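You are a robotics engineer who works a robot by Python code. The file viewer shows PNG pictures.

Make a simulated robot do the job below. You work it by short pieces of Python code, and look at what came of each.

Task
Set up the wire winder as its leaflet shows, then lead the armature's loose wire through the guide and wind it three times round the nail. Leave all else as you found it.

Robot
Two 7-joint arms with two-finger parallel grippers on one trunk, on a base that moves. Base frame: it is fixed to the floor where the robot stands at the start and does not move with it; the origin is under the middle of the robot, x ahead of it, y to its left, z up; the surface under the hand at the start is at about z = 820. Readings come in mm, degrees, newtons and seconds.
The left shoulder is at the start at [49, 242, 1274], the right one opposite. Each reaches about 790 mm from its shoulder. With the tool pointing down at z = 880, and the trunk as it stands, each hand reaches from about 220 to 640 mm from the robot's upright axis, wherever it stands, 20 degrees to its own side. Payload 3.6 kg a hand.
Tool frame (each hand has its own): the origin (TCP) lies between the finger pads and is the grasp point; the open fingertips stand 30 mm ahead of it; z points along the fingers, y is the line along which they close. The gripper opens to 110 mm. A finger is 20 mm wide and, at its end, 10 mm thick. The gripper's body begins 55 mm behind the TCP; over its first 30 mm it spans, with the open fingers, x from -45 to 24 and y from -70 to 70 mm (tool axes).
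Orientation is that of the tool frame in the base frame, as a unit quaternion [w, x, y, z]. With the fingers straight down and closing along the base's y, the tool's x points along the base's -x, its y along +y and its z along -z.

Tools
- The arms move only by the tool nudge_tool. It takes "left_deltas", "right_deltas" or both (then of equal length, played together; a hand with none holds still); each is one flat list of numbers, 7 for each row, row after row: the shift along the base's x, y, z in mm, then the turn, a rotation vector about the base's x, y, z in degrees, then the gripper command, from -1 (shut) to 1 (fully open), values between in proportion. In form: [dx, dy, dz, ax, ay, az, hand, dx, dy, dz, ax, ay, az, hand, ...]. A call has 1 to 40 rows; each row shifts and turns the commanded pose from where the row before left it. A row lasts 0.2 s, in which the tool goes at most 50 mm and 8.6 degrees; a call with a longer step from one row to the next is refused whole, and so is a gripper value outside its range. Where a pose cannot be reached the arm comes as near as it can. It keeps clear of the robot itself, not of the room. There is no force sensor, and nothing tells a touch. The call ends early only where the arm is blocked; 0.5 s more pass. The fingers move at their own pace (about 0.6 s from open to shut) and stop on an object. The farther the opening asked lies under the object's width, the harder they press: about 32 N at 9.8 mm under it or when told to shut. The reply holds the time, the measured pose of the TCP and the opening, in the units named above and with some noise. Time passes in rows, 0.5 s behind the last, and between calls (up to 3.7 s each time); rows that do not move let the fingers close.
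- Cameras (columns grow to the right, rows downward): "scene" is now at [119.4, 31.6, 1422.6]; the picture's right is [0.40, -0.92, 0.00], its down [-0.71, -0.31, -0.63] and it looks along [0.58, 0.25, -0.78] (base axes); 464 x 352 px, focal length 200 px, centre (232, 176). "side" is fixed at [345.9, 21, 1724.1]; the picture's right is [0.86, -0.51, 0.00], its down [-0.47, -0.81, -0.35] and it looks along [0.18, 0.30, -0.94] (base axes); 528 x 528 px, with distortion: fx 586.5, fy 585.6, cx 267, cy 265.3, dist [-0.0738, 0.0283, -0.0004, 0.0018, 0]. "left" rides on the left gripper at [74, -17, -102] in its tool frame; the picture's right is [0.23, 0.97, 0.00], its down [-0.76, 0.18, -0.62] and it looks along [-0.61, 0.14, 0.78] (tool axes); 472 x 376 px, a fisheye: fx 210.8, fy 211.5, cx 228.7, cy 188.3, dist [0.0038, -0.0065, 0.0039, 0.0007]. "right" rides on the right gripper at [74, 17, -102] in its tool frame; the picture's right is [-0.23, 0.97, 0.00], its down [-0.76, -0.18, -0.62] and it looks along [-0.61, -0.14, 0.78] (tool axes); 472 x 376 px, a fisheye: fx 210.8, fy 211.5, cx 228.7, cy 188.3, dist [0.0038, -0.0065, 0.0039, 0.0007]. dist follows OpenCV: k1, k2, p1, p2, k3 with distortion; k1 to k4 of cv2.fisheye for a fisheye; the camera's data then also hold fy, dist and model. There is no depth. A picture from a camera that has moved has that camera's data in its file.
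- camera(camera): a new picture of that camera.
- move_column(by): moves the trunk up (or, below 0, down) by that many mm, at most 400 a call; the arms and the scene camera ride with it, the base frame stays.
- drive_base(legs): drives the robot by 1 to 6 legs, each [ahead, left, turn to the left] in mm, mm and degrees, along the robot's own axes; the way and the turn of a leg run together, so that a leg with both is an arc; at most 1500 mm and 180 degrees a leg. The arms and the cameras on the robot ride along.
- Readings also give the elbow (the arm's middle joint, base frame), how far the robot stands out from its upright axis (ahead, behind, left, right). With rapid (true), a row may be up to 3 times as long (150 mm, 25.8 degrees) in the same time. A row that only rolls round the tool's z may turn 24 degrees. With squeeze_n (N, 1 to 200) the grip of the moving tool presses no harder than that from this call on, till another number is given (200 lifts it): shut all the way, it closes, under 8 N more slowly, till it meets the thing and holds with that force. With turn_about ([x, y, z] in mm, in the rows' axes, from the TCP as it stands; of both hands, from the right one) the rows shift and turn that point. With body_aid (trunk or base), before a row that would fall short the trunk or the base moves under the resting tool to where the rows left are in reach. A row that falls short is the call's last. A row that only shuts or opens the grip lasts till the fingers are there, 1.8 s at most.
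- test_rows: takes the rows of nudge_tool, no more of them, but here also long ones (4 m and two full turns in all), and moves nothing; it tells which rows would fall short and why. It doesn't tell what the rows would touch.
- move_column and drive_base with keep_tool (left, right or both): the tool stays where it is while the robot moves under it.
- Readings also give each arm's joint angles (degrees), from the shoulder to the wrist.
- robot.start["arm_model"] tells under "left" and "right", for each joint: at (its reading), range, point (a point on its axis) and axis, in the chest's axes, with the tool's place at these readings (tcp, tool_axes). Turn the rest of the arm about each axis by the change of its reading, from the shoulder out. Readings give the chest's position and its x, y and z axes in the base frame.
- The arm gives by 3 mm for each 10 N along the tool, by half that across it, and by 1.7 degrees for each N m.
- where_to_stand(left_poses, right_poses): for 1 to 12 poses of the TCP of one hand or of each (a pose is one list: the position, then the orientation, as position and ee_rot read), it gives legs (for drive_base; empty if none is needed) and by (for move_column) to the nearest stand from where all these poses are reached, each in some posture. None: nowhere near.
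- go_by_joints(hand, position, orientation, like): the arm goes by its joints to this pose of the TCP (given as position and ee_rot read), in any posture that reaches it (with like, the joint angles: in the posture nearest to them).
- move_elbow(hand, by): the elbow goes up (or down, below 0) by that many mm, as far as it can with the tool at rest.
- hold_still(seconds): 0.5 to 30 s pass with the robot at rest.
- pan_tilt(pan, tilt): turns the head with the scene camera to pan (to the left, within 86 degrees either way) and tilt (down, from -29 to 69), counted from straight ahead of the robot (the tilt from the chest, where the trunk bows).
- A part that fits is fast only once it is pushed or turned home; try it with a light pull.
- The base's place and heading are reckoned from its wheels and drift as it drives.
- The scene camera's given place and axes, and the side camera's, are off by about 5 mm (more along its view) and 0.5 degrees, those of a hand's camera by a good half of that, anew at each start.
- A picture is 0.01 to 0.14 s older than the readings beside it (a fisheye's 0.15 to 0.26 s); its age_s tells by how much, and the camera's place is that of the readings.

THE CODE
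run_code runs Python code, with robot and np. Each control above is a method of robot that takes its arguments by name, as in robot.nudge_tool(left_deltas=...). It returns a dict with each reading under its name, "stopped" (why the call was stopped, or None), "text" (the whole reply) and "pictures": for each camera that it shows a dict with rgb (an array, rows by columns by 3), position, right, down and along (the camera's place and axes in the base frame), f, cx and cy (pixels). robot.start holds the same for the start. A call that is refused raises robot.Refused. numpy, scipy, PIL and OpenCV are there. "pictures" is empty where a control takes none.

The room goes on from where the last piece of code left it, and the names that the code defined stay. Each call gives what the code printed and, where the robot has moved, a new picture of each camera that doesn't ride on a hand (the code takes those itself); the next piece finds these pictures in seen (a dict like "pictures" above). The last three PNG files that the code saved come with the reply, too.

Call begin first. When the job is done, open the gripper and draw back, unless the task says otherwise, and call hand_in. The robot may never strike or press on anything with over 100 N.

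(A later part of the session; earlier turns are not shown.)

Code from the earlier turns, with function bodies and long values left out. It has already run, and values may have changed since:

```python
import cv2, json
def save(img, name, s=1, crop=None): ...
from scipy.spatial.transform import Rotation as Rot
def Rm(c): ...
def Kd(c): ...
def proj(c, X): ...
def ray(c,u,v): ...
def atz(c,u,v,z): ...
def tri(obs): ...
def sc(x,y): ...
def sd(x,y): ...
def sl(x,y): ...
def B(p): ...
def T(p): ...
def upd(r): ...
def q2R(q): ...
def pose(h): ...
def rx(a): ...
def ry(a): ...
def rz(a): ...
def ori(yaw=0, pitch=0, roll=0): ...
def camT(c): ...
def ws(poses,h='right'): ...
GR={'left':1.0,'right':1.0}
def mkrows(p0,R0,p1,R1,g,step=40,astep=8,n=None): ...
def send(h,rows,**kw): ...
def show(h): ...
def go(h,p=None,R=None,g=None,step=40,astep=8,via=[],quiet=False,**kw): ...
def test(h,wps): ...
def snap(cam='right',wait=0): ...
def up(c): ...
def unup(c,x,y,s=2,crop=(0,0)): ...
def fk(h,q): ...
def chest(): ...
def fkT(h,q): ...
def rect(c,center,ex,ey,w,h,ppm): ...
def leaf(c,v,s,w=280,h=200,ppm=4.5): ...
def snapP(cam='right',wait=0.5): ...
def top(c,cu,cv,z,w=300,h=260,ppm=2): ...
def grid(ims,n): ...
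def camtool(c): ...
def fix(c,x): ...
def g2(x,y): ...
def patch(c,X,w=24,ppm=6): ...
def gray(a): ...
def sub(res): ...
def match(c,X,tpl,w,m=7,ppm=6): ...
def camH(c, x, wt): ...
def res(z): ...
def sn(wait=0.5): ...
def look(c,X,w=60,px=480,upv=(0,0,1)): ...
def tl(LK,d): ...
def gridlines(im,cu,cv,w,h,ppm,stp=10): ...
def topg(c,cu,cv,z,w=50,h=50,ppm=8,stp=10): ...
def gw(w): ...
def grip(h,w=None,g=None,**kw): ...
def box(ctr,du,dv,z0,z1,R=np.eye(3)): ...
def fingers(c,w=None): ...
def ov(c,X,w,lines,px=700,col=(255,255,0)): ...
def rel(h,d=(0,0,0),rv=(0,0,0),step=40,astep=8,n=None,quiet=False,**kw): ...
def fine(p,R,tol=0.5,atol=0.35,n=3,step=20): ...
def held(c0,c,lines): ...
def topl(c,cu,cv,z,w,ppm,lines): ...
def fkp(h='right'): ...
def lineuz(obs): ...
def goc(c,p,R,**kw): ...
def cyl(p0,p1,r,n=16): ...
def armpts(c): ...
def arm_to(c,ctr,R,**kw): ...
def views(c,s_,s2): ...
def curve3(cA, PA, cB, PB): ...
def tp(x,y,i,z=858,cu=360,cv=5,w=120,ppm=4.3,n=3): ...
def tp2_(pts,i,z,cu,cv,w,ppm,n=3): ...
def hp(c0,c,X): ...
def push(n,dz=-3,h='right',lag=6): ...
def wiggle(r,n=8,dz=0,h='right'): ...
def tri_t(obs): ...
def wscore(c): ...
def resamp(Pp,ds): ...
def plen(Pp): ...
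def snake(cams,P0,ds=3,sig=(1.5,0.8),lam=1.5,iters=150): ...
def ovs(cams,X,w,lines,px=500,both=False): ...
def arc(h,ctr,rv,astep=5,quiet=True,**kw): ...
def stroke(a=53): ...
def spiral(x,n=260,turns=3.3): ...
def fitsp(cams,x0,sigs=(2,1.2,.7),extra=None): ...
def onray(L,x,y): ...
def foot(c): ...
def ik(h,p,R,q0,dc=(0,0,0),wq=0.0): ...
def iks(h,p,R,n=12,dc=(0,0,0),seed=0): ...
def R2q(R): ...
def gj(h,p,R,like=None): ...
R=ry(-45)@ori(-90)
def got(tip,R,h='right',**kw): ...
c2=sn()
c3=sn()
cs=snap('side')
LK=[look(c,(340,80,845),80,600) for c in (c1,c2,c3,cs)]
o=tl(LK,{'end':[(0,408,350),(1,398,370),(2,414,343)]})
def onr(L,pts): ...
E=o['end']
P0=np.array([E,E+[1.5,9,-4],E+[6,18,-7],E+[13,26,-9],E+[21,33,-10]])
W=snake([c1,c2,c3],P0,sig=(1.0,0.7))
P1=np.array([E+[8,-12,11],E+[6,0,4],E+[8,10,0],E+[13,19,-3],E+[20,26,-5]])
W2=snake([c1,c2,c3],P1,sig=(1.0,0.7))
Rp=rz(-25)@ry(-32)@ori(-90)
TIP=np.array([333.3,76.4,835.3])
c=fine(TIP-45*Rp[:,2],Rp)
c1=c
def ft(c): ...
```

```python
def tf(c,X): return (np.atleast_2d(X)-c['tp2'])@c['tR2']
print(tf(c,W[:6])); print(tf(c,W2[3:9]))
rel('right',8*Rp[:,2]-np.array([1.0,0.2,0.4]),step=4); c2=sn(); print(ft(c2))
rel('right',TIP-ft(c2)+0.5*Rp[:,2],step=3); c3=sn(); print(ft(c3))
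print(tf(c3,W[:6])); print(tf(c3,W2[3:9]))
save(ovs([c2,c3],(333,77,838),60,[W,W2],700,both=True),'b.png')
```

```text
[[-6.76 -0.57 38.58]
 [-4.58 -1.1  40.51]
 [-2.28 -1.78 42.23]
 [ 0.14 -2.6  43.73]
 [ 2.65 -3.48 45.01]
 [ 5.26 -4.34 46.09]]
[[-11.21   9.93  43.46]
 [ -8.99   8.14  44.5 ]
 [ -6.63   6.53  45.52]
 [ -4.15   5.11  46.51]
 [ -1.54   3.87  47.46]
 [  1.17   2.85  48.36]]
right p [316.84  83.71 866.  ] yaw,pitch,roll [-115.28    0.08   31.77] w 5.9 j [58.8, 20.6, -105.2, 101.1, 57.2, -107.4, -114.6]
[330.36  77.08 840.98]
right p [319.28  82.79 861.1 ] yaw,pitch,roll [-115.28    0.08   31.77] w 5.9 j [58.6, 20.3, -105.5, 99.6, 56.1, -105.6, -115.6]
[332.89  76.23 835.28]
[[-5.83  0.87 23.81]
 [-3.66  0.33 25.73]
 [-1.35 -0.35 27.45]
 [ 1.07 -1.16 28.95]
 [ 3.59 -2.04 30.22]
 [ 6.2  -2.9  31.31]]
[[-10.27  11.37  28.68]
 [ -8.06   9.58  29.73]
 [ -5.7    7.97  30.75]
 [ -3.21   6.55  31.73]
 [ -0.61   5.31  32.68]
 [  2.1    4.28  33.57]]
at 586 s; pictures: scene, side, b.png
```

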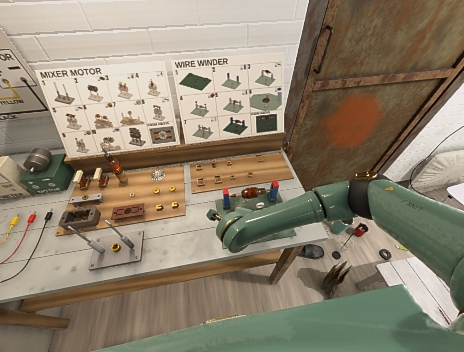

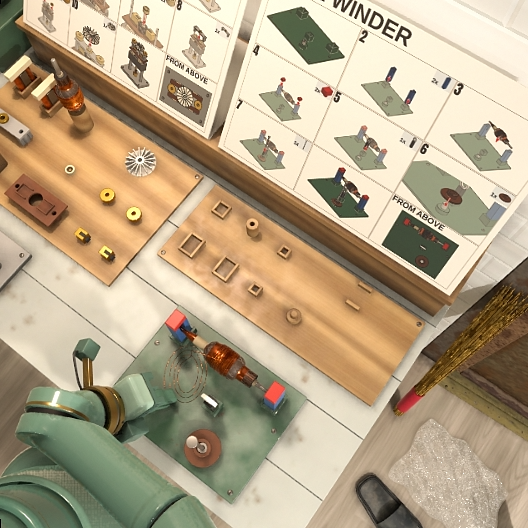

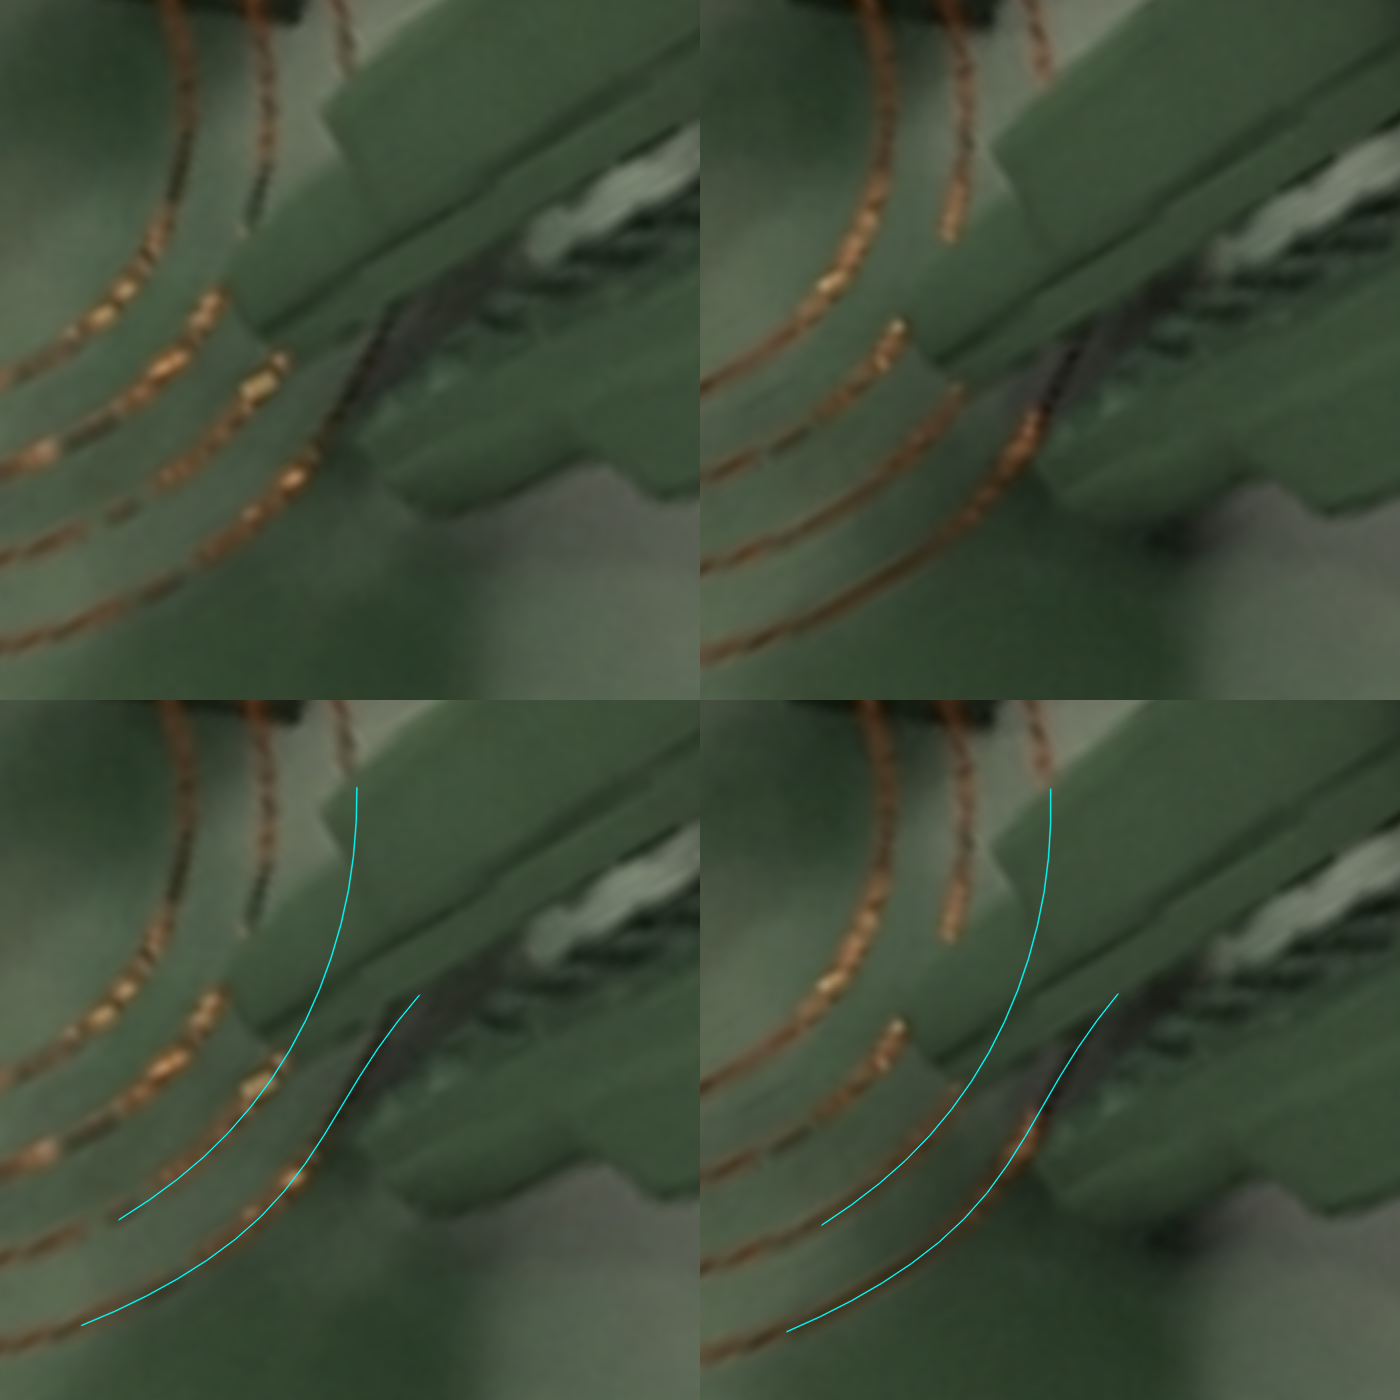

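```python
rel('right',2*Rp[:,2],step=2); c1=sn(); print(ft(c1))
grip('right',g=-1,squeeze_n=200); c2=sn()
rel('right',(-6,2,12),step=3); c3=sn()
save(grid([look(c,(333,77,838),70,600)[0] for c in (c1,c2,c3)],3),'b.png')
```

```text
right p [320.34  82.99 859.2 ] yaw,pitch,roll [-115.3     0.16   31.85] w 5.9 j [58.6, 20.4, -105.6, 99.3, 55.8, -105.1, -115.9]
[334.21  76.37 833.74]
width 0.0
right p [314.01  85.23 870.5 ] yaw,pitch,roll [-115.25    0.26   31.8 ] w 0.0 j [59.0, 20.7, -105.0, 102.1, 57.8, -108.5, -114.0]
at 590 s; pictures: scene, side, b.png
```

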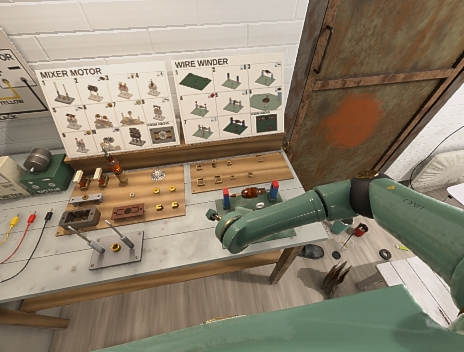

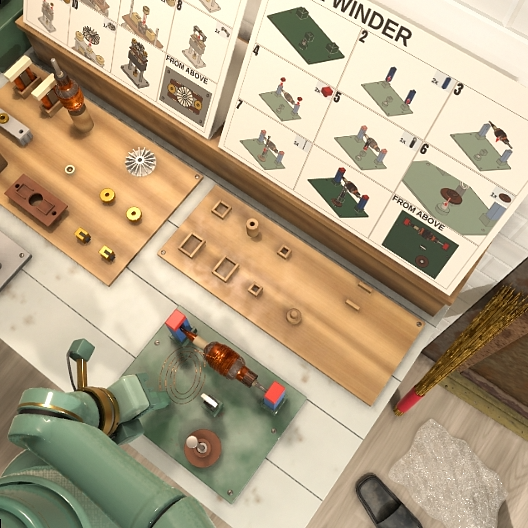

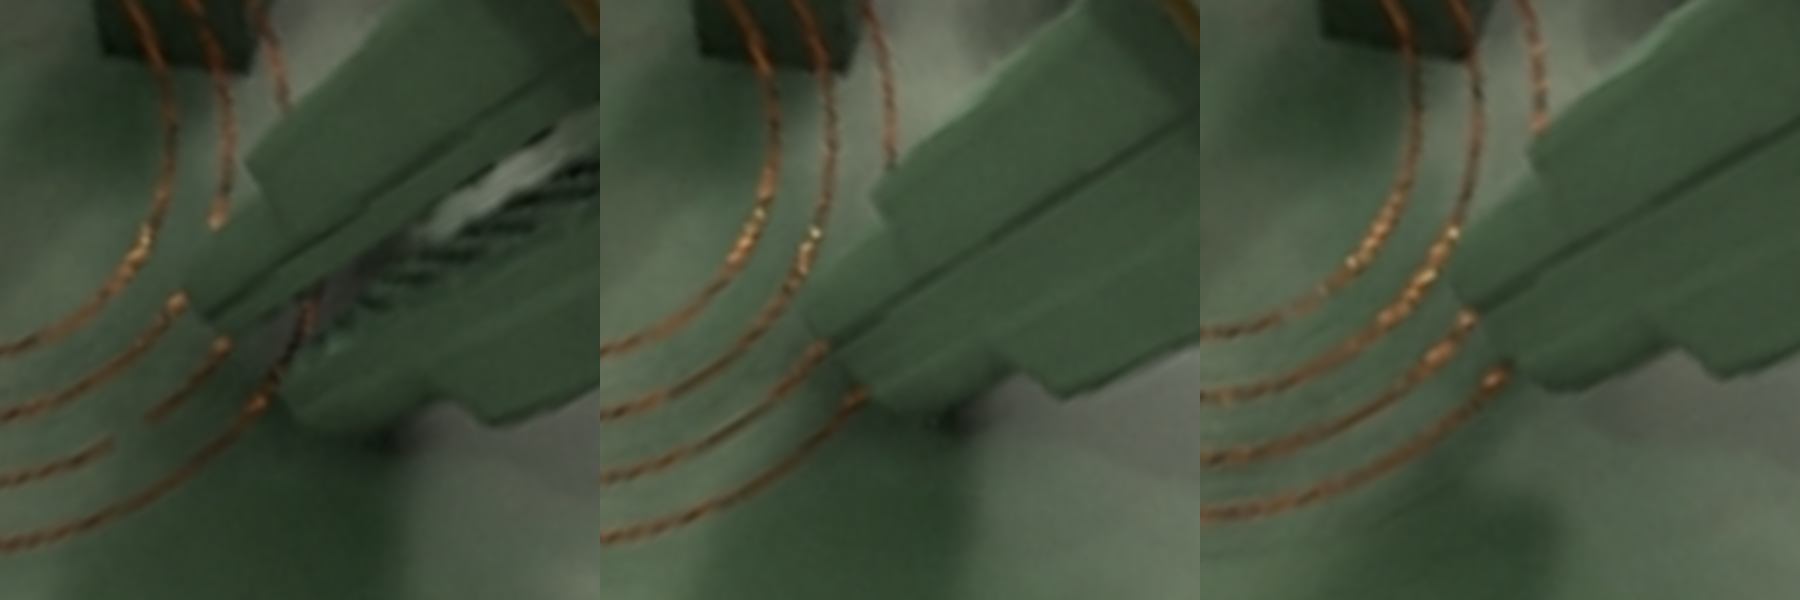

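```python
rel('right',(-22,8,12),step=5); c1=sn(); cs=snap('side')
save(np.hstack([look(c1,(360,75,860),170,800)[0],look(cs,(360,75,860),170,800)[0]]),'b.png')
```

```text
right p [291.75  93.44 882.4 ] yaw,pitch,roll [-115.33    0.24   31.77] w 0.0 j [58.2, 20.3, -104.8, 106.6, 60.8, -115.4, -108.5]
at 596 s; pictures: scene, side, b.png
```

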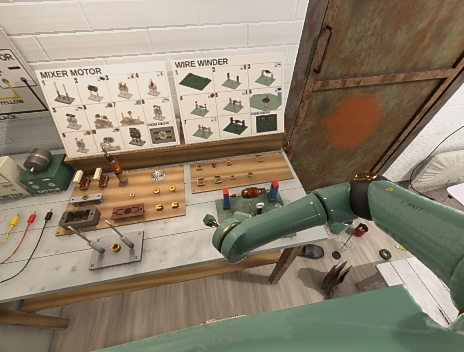

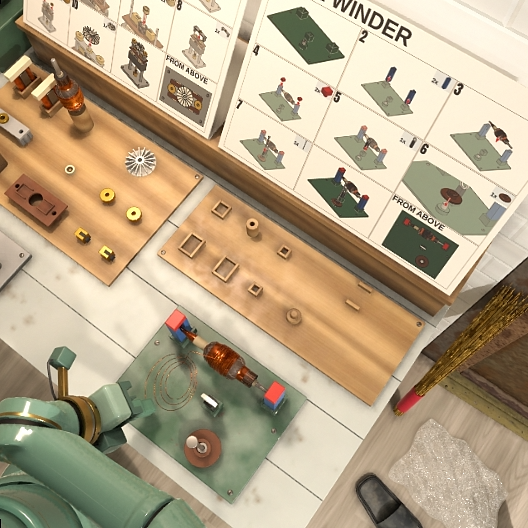

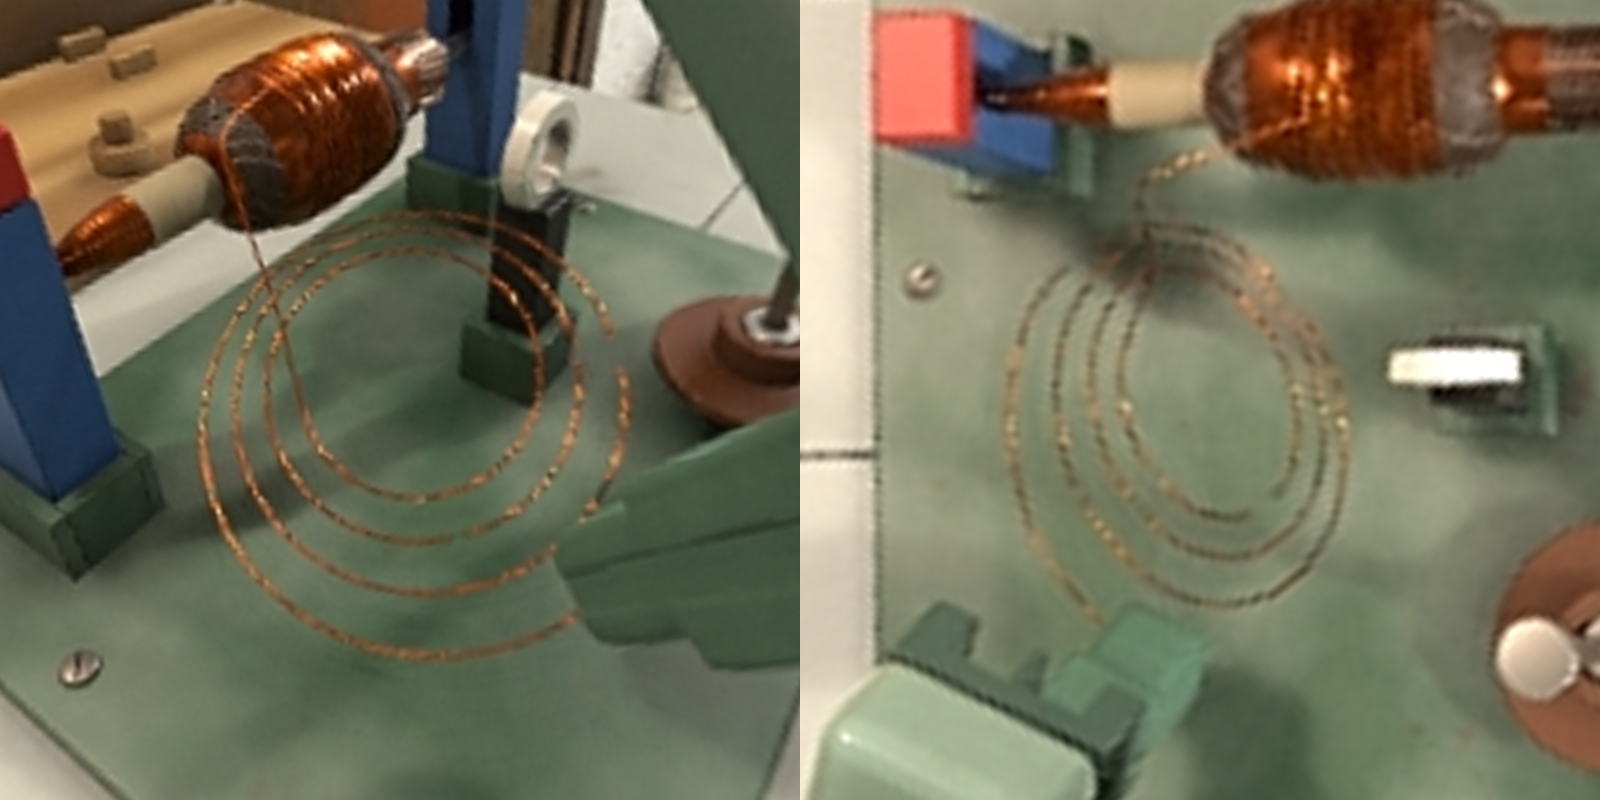

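```python
def tarc(h,ctr,rv,n=3):
    p0,R0=pose(h); w=[]
    for i in range(1,n+1):
        Q=Rot.from_rotvec(np.radians(np.array(rv,float)*i/n)).as_matrix(); w.append((ctr+Q@(p0-ctr),Q@R0))
    print(w[-1][0],w[-1][1][:,2]); return test(h,w)
CTR=np.array([418,60,900.])
tarc('right',CTR,(0,30,0)); tarc('right',CTR,(0,60,0))
arc('right',CTR,(0,30,0),astep=3,quiet=False)
c1=sn(); cs=snap('side'); cc=snap('scene'); print(ft(c1))
save(np.hstack([look(c,(365,75,890),170,600)[0] for c in (c1,cs,cc)]),'b.png')
```

```text
[299.77  93.57 947.82] [-0.01 -0.23 -0.97]
every row is in reach
[ 339.52   93.57 1000.53] [-0.5  -0.23 -0.84]
every row is in reach
right p [299.6   94.79 948.6 ] yaw,pitch,roll [-111.91   12.72    4.29] w 0.0 j [69.2, 20.5, -93.9, 100.8, 103.9, -118.0, -126.0]
[299.74  87.24 919.5 ]
at 602 s; pictures: scene, side, b.png
```

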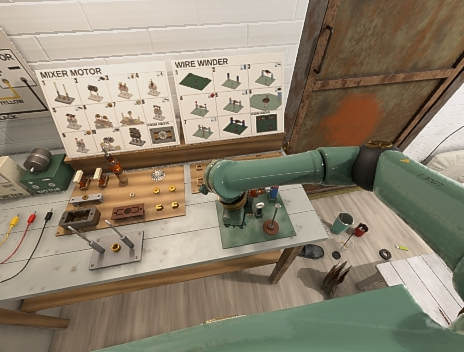

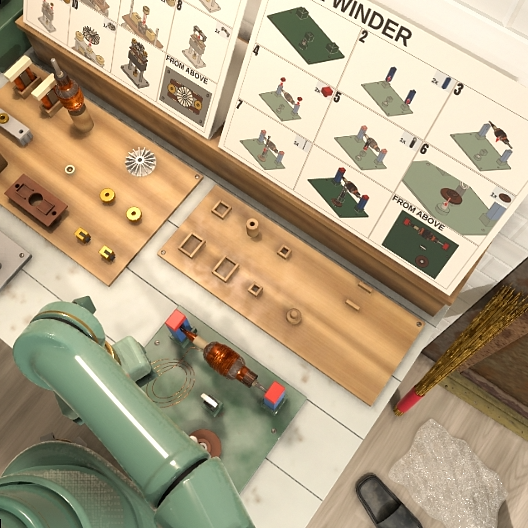

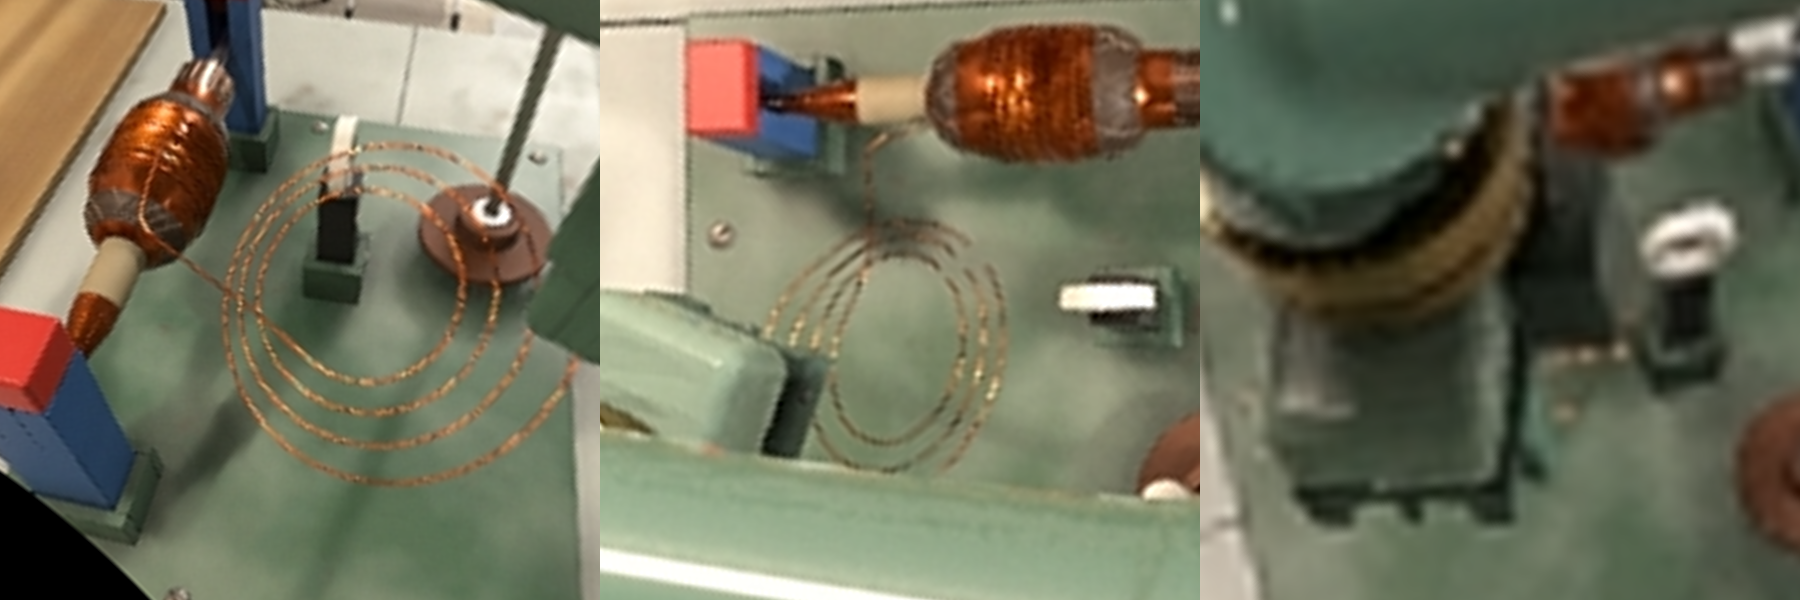

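```python
arc('right',CTR,(0,30,0),astep=3,quiet=False)
c1=sn(); print(ft(c1))
rel('right',(-50,0,5),(0,-15,0),step=6,astep=3)
c2=sn(); cs=snap('side'); cc=snap('scene'); print(ft(c2))
save(np.hstack([look(c,(355,75,930),190,600)[0] for c in (c1,c2,cs)]),'b.png')
```

```text
right p [ 338.82   94.61 1000.7 ] yaw,pitch,roll [-103.     21.69  -25.67] w 0.0 j [78.1, 11.0, -94.0, 68.4, 146.5, -133.7, -142.9]
[324.73  86.9  976.05]
right p [ 290.17   93.02 1005.3 ] yaw,pitch,roll [-108.41   17.75  -10.23] w 0.0 j [78.0, 20.0, -93.6, 97.2, 129.7, -123.3, -128.3]
[282.16  86.18 977.96]
at 612 s; pictures: scene, side, b.png
```

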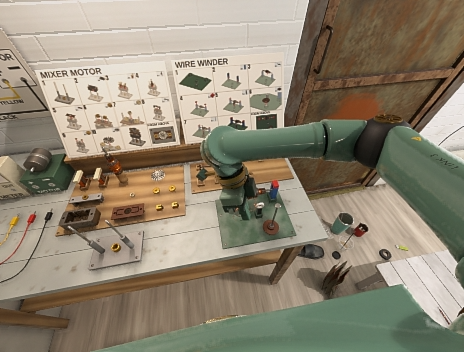

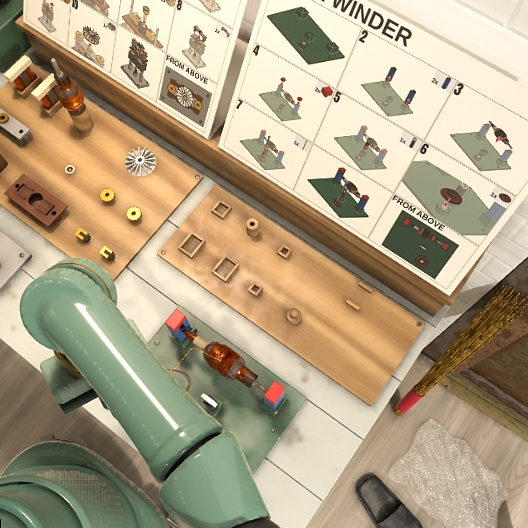

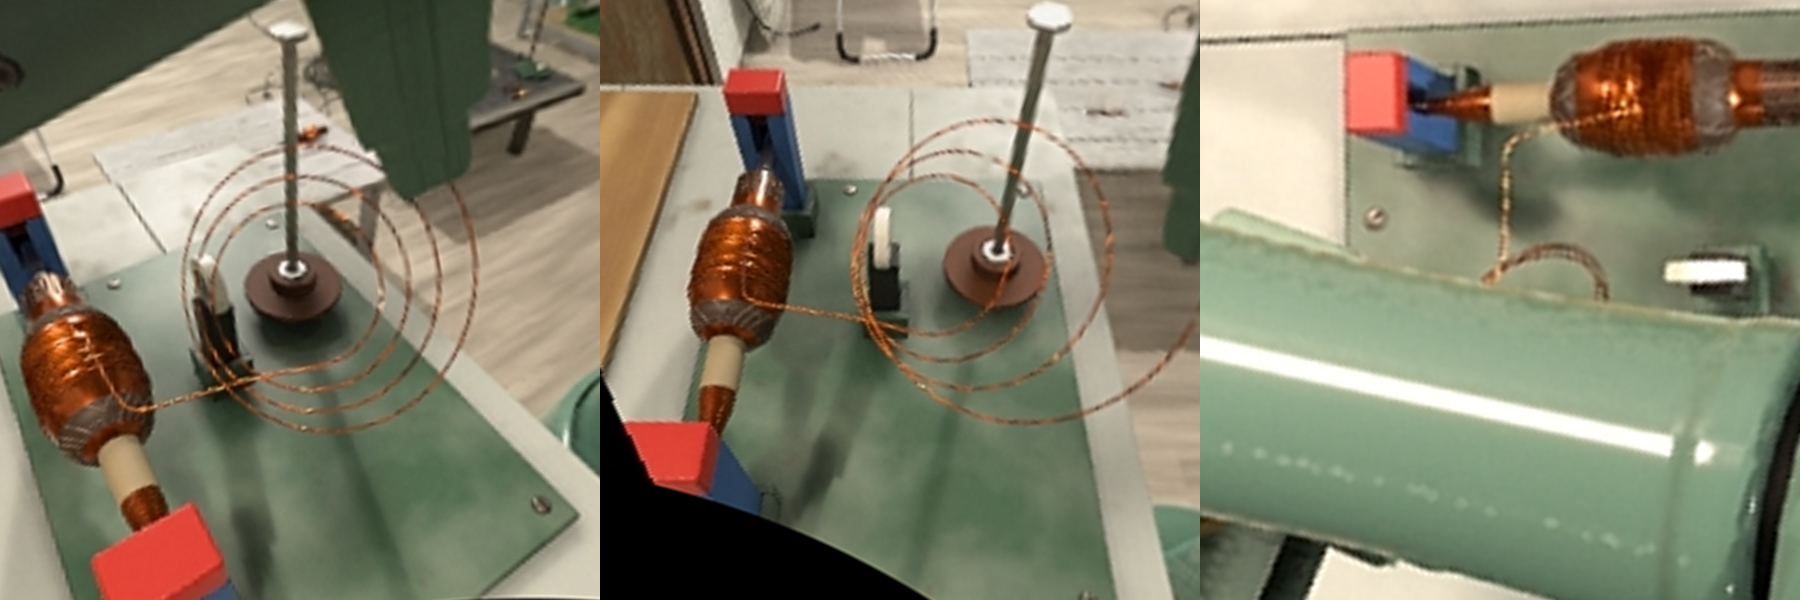

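```python
rel('right',(18,0,0),step=6)
rel('right',(-5,-22,-45),step=6)
c1=sn(); cs=snap('side'); cc=snap('scene'); print(ft(c1))
save(np.hstack([look(c,(355,70,915),190,600)[0] for c in (c1,cs,cc)]),'b.png')
```

```text
right p [ 306.23   92.75 1005.7 ] yaw,pitch,roll [-108.22   17.73  -10.43] w 0.0 j [78.0, 18.9, -92.9, 92.9, 129.9, -124.3, -131.1]
right p [302.38  70.28 961.2 ] yaw,pitch,roll [-108.22   17.73  -10.43] w 0.0 j [71.4, 21.9, -92.2, 92.5, 121.5, -121.7, -135.6]
[294.36  63.15 933.23]
at 619 s; pictures: scene, side, b.png
```

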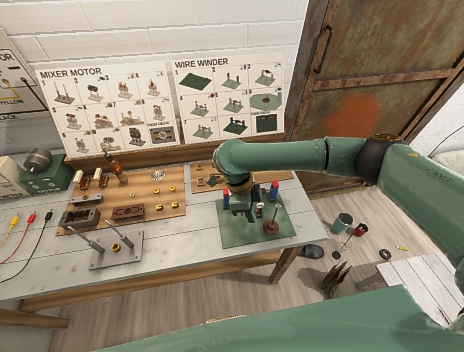

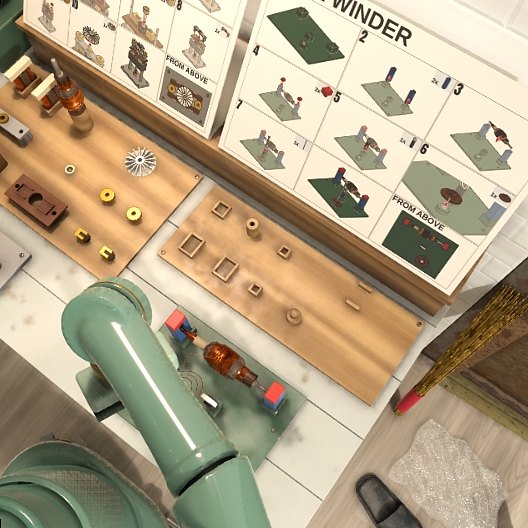

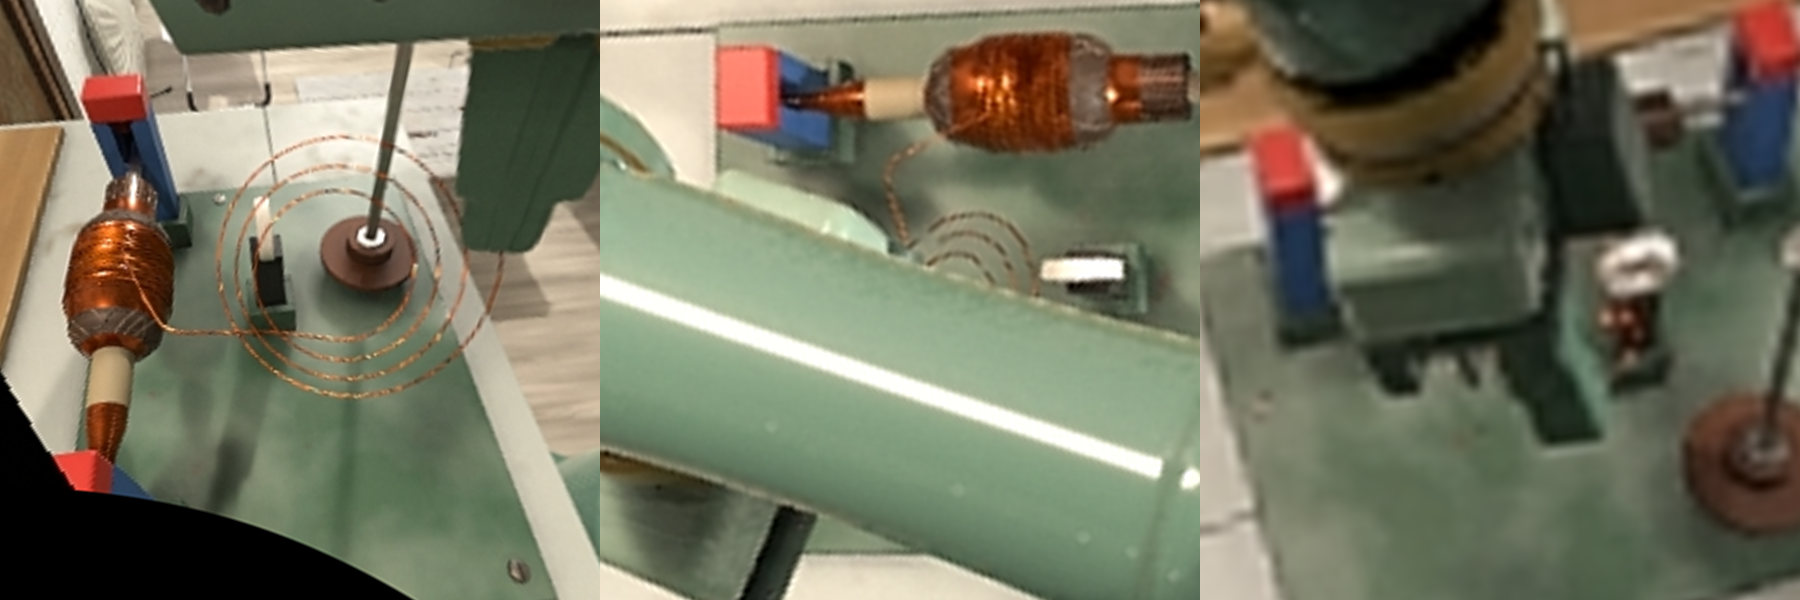

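```python
def tippose(h='right'):
    p,R=pose(h); return p+29*R[:,2],R
def tmove(d,rv=(0,0,0),h='right',step=6,astep=3,dry=False,**kw):
    t,R=tippose(h); p0=pose(h)[0]
    n=max(1,int(np.ceil(max(np.linalg.norm(d)/step,np.linalg.norm(rv)/astep))))
    rows=[]; prev=p0
    for i in range(1,n+1):
        Ri=Rot.from_rotvec(np.radians(np.array(rv,float)*i/n)).as_matrix()@R; p=t+np.array(d,float)*i/n-29*Ri[:,2]
        rows.append(list(map(float,B(p-prev)))+list(map(float,B(np.array(rv,float)/n)))+[float(GR[h])]); prev=p
    if dry:
        print(robot.test_rows(**{h+'_deltas':[x for r_ in rows[:40] for x in r_]})['text']); return
    r=send(h,rows,**kw); show(h); print('tip',tippose(h)[0]); return r
def two(X,w=200,px=800):
    global c1,cs
    c1=sn(); cs=snap('side')
    save(np.hstack([look(c,X,w,px)[0] for c in (c1,cs)]),'b.png')
tmove((-30,-12,-12),(0,-40,0),dry=True)
tmove((-30,-12,-12),(0,-40,0))
two((340,60,910))
```

```text
every row is in reach
right p [252.27  58.55 947.3 ] yaw,pitch,roll [-115.01    2.49   27.37] w 0.0 j [66.7, 27.6, -105.8, 125.1, 78.7, -126.4, -98.1]
tip [263.88  51.9  921.57]
at 627 s; pictures: scene, side, b.png
```

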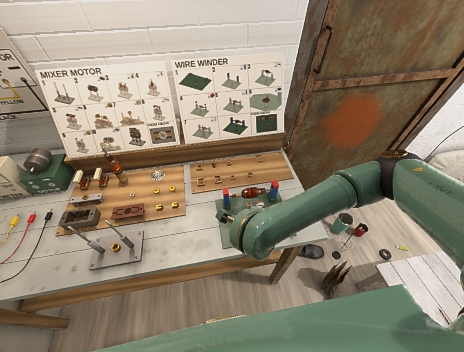

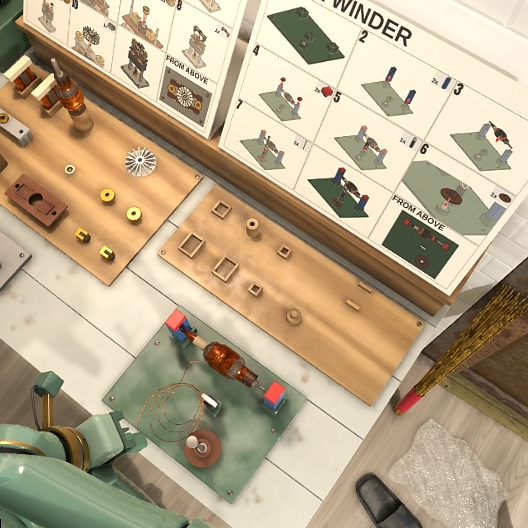

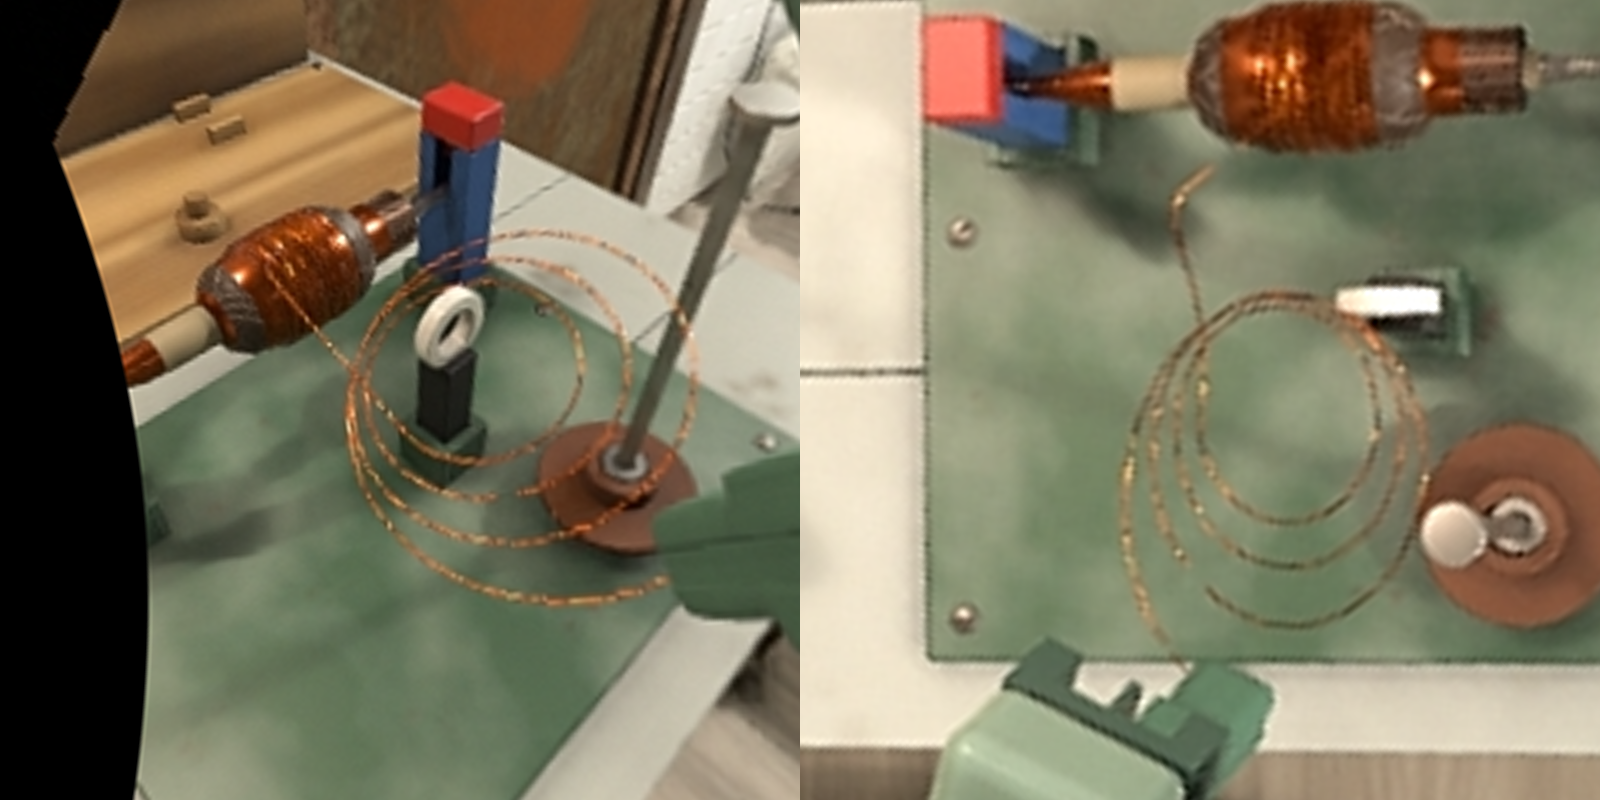

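```python
LK=[look(c,(340,60,910),200,800) for c in (c1,cs)]
PS=np.array([(1213,167),(1177,200),(1180,250),(1197,320),(1205,370),(1203,430),(1215,480),(1250,513),(1290,522),(1335,505),(1365,470),(1378,420),(1370,365),(1345,322),(1300,303),(1255,308),(1215,335),(1185,385),(1177,440),(1185,495),(1220,545),(1285,567),(1345,548),(1385,500),(1403,430),(1393,370),(1355,320),(1295,297),(1240,303),(1195,340),(1163,400),(1152,460),(1165,525),(1205,588),(1250,618),(1300,626),(1360,603),(1405,545),(1427,470),(1412,385),(1365,322),(1290,292),(1230,305),(1175,355),(1138,420),(1122,500),(1135,585),(1165,640),(1188,668)],float)-[800,0]
PH=np.array([(265,262),(272,283),(310,325),(350,372),(385,415),(420,450),(465,464),(520,452),(562,415),(582,365),(570,315),(535,288),(480,280),(420,295),(378,335),(362,380),(378,435),(420,478),(480,498),(545,488),(600,445),(628,380),(620,320),(580,275),(515,257),(450,270),(390,305),(355,360),(350,420),(380,480),(435,528),(505,545),(580,530),(650,480),(692,405),(692,335),(650,270),(590,240),(530,233),(460,250),(400,290),(358,350),(348,420),(370,500),(425,563),(500,595),(570,602),(665,580)],float)
from scipy.interpolate import splprep,splev
def dens(P,n=500):
    t,_=splprep(P.T,s=0); return np.array(splev(np.linspace(0,1,n),t)).T
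def rays(L,P): 
    return np.array([ray(*L[1](x,y)) for x,y in P])
print(tl(LK,{'head':[(0,765,98),(1,652,533)],'eye':[(0,450,327),(1,590,302)],'cap':[(0,462,100),(1,652,533)][:1]*1+[(1,652,533)]}))
def match(cA,rA,cB,rB,off=np.zeros(3)):
    oA=cA['position']; oB=cB['position']+off; b=oB-oA; b/=np.linalg.norm(b)
    e1=rA.mean(0)-b*(rA.mean(0)@b); e1/=np.linalg.norm(e1); e2=np.cross(b,e1)
    fa=np.arctan2(rA@e2,rA@e1); fb=np.arctan2(rB@e2,rB@e1)
    C=np.abs(fa[:,None]-fb[None])*200; n,m=C.shape
    D=np.full((n+1,m+1),1e18); D[0,:40]=0; D[:40,0]=0
    for i in range(n):
        for j in range(m): D[i+1,j+1]=C[i,j]+min(D[i,j],D[i,j+1]+.6,D[i+1,j]+.6)
    i,j=n,m; out=[]
    while i>0 and j>0:
        A=np.stack([rA[i-1],-rB[j-1]],1); s=np.linalg.lstsq(A,oB-oA,rcond=None)[0]; out.append(oA+s[0]*rA[i-1])
        k=np.argmin([D[i-1,j-1],D[i-1,j]+.6,D[i,j-1]+.6]); i,j=[(i-1,j-1),(i-1,j),(i,j-1)][k]
    return np.array(out[::-1]),fa,fb
rA=rays(LK[0],dens(PH,400)); rB=rays(LK[1],dens(PS,400))
X,fa,fb=match(c1,rA,cs,rB)
import matplotlib; matplotlib.use('Agg'); import matplotlib.pyplot as plt
fig,ax=plt.subplots(2,2,figsize=(12,10)); ax[0,0].plot(fa*200); ax[0,0].plot(fb*200)
for a,(i,j) in zip(ax.ravel()[1:],((1,0),(0,2),(1,2))): a.scatter(X[:,i],X[:,j],c=np.arange(len(X)),cmap='jet',s=6); a.set_aspect('equal'); a.grid()
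plt.savefig('b.png',dpi=90)
```

```text
head [307.46 -12.65 974.16] [array([ 0.8, -1.2]), array([-0.3,  0.9])]
eye [364.44  14.73 889.72] [array([ 0.2, -0.4]), array([-0. ,  0.4])]
cap [331.65   7.65 968.17] [array([-14.9,  35.7]), array([ -0.2, -24.5])]
{'head': array([307.46, -12.65, 974.16]), 'eye': array([364.44,  14.73, 889.72]), 'cap': array([331.65,   7.65, 968.17])}
Traceback (most recent call last):
  File "code133", line 25, in <module>
    import matplotlib; matplotlib.use('Agg'); import matplotlib.pyplot as plt
    ^^^^^^^^^^^^^^^^^
ModuleNotFoundError: No module named 'matplotlib'
at 627 s; pictures: none, as the robot has not moved
```

```python
def plot3(X,ctr,w=200,px=560,axes=(((0,-1,0),(-1,0,0)),((-1,0,0),(0,0,-1)),((0,-1,0),(0,0,-1)))):
    ims=[]
    for ex,ey in axes:
        im=np.full((px,px,3),255,np.uint8)
        for k in range(0,w,20): 
            t=int(k*px/w); im[t]=225; im[:,t]=225
        for i,x in enumerate(X):
            d=x-ctr; col=cv2.applyColorMap(np.uint8([[255*i/len(X)]]),cv2.COLORMAP_JET)[0,0][::-1]
            cv2.circle(im,(int((d@np.array(ex)+w/2)*px/w),int((d@np.array(ey)+w/2)*px/w)),2,tuple(int(t) for t in col),-1)
        ims.append(im)
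    return np.hstack(ims)
from scipy.ndimage import gaussian_filter1d
Xs=gaussian_filter1d(X,4,axis=0,mode='nearest')
m=Xs[60:].mean(0); U,S,Vt=np.linalg.svd(Xs[60:]-m,full_matrices=False); n_=Vt[2]*np.sign(Vt[2][2]); print(m,n_)
e1=np.array([-1,0,0.]); e1-=n_*(e1@n_); e1/=np.linalg.norm(e1); e2=np.cross(n_,e1)
save(np.vstack([plot3(Xs,np.array([340,60,900])),plot3(Xs,m,axes=((e1,-e2),(e1,-n_),(e2,-n_)))]),'b.png')
print(fa.max()*200,fb.max()*200,fa.min()*200,fb.min()*200)
```

```text
[325.21  41.73 911.64] [0.03 0.4  0.91]
73.17347900739794 74.14074316864603 -71.2418016319315 -59.55156041598752
at 627 s; pictures: b.png
```

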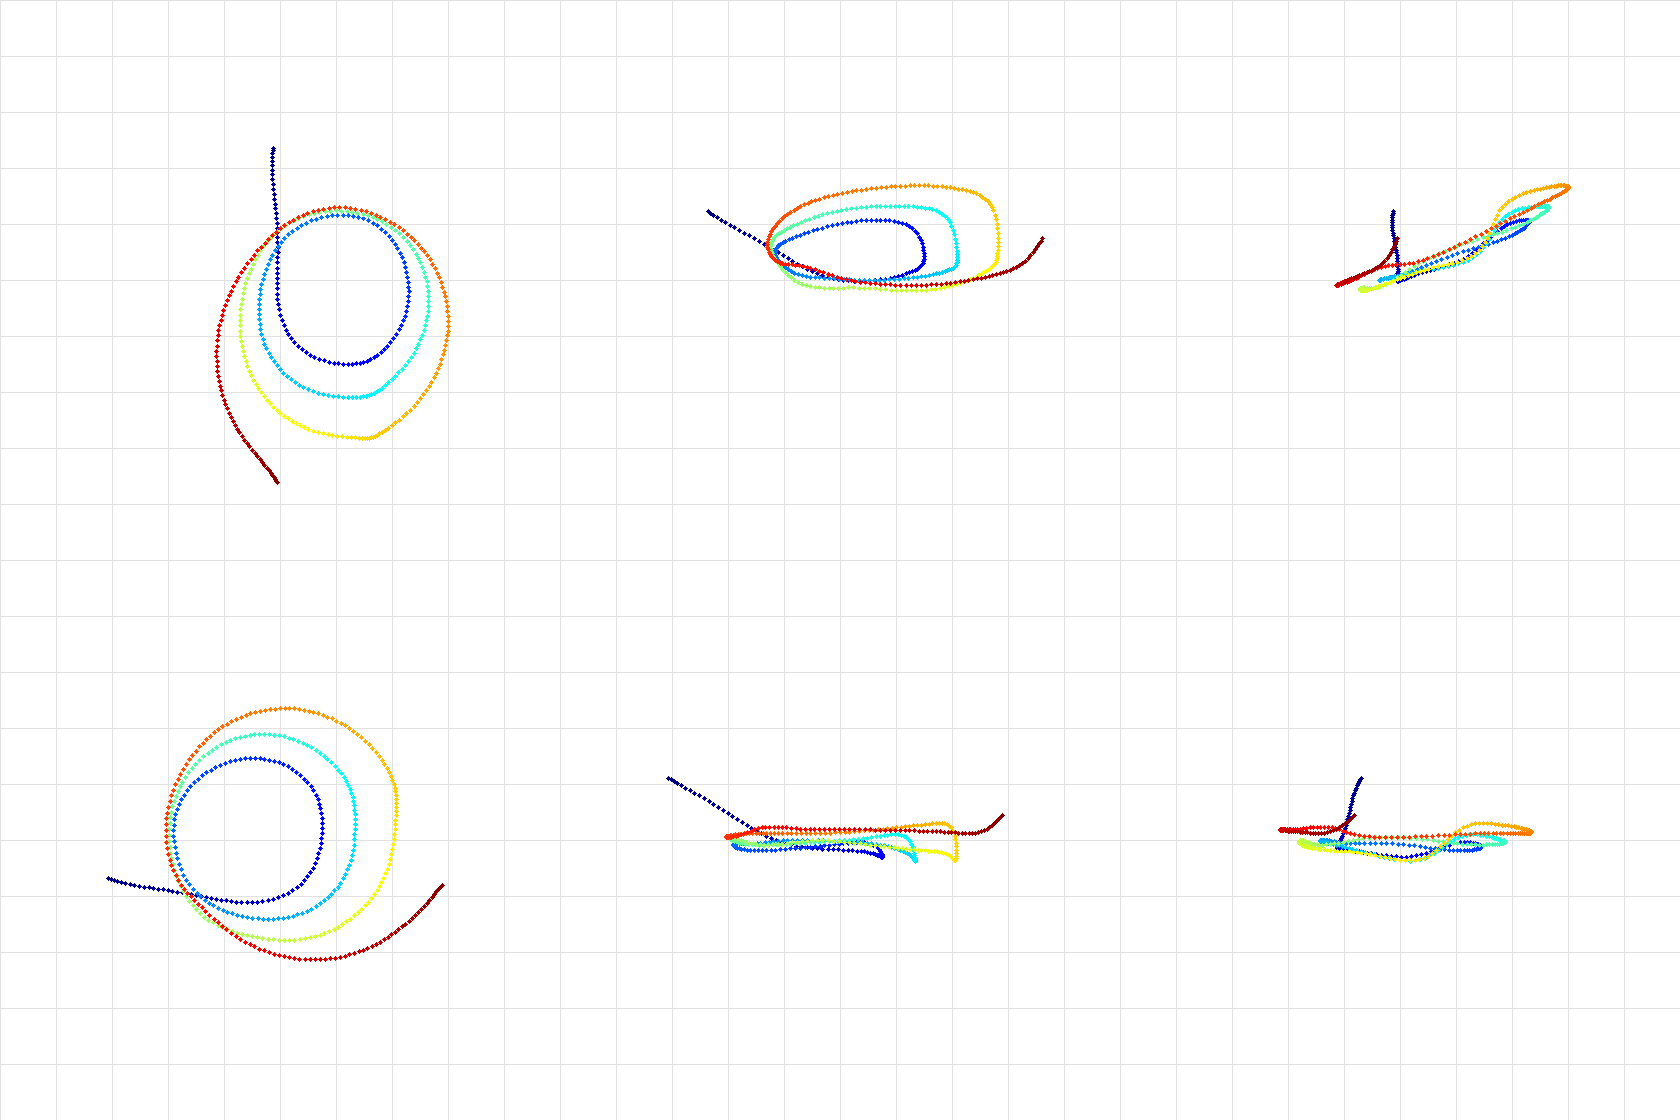

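```python
tmove((20,25,0))
tmove((0,0,-15),(0,55,0),dry=True)
tmove((0,0,-15),(0,55,0))
two((340,70,900))
```

```text
right p [273.4   81.86 948.  ] yaw,pitch,roll [-115.22    2.69   27.3 ] w 0.0 j [67.3, 23.2, -103.9, 119.2, 80.3, -125.0, -100.7]
tip [284.92  75.1  922.26]
every row is in reach
right p [297.96  83.21 931.7 ] yaw,pitch,roll [-103.32   21.59  -25.42] w 0.0 j [68.6, 14.3, -93.6, 74.1, 133.3, -125.4, -145.2]
tip [283.63  76.7  907.35]
at 633 s; pictures: scene, side, b.png
```

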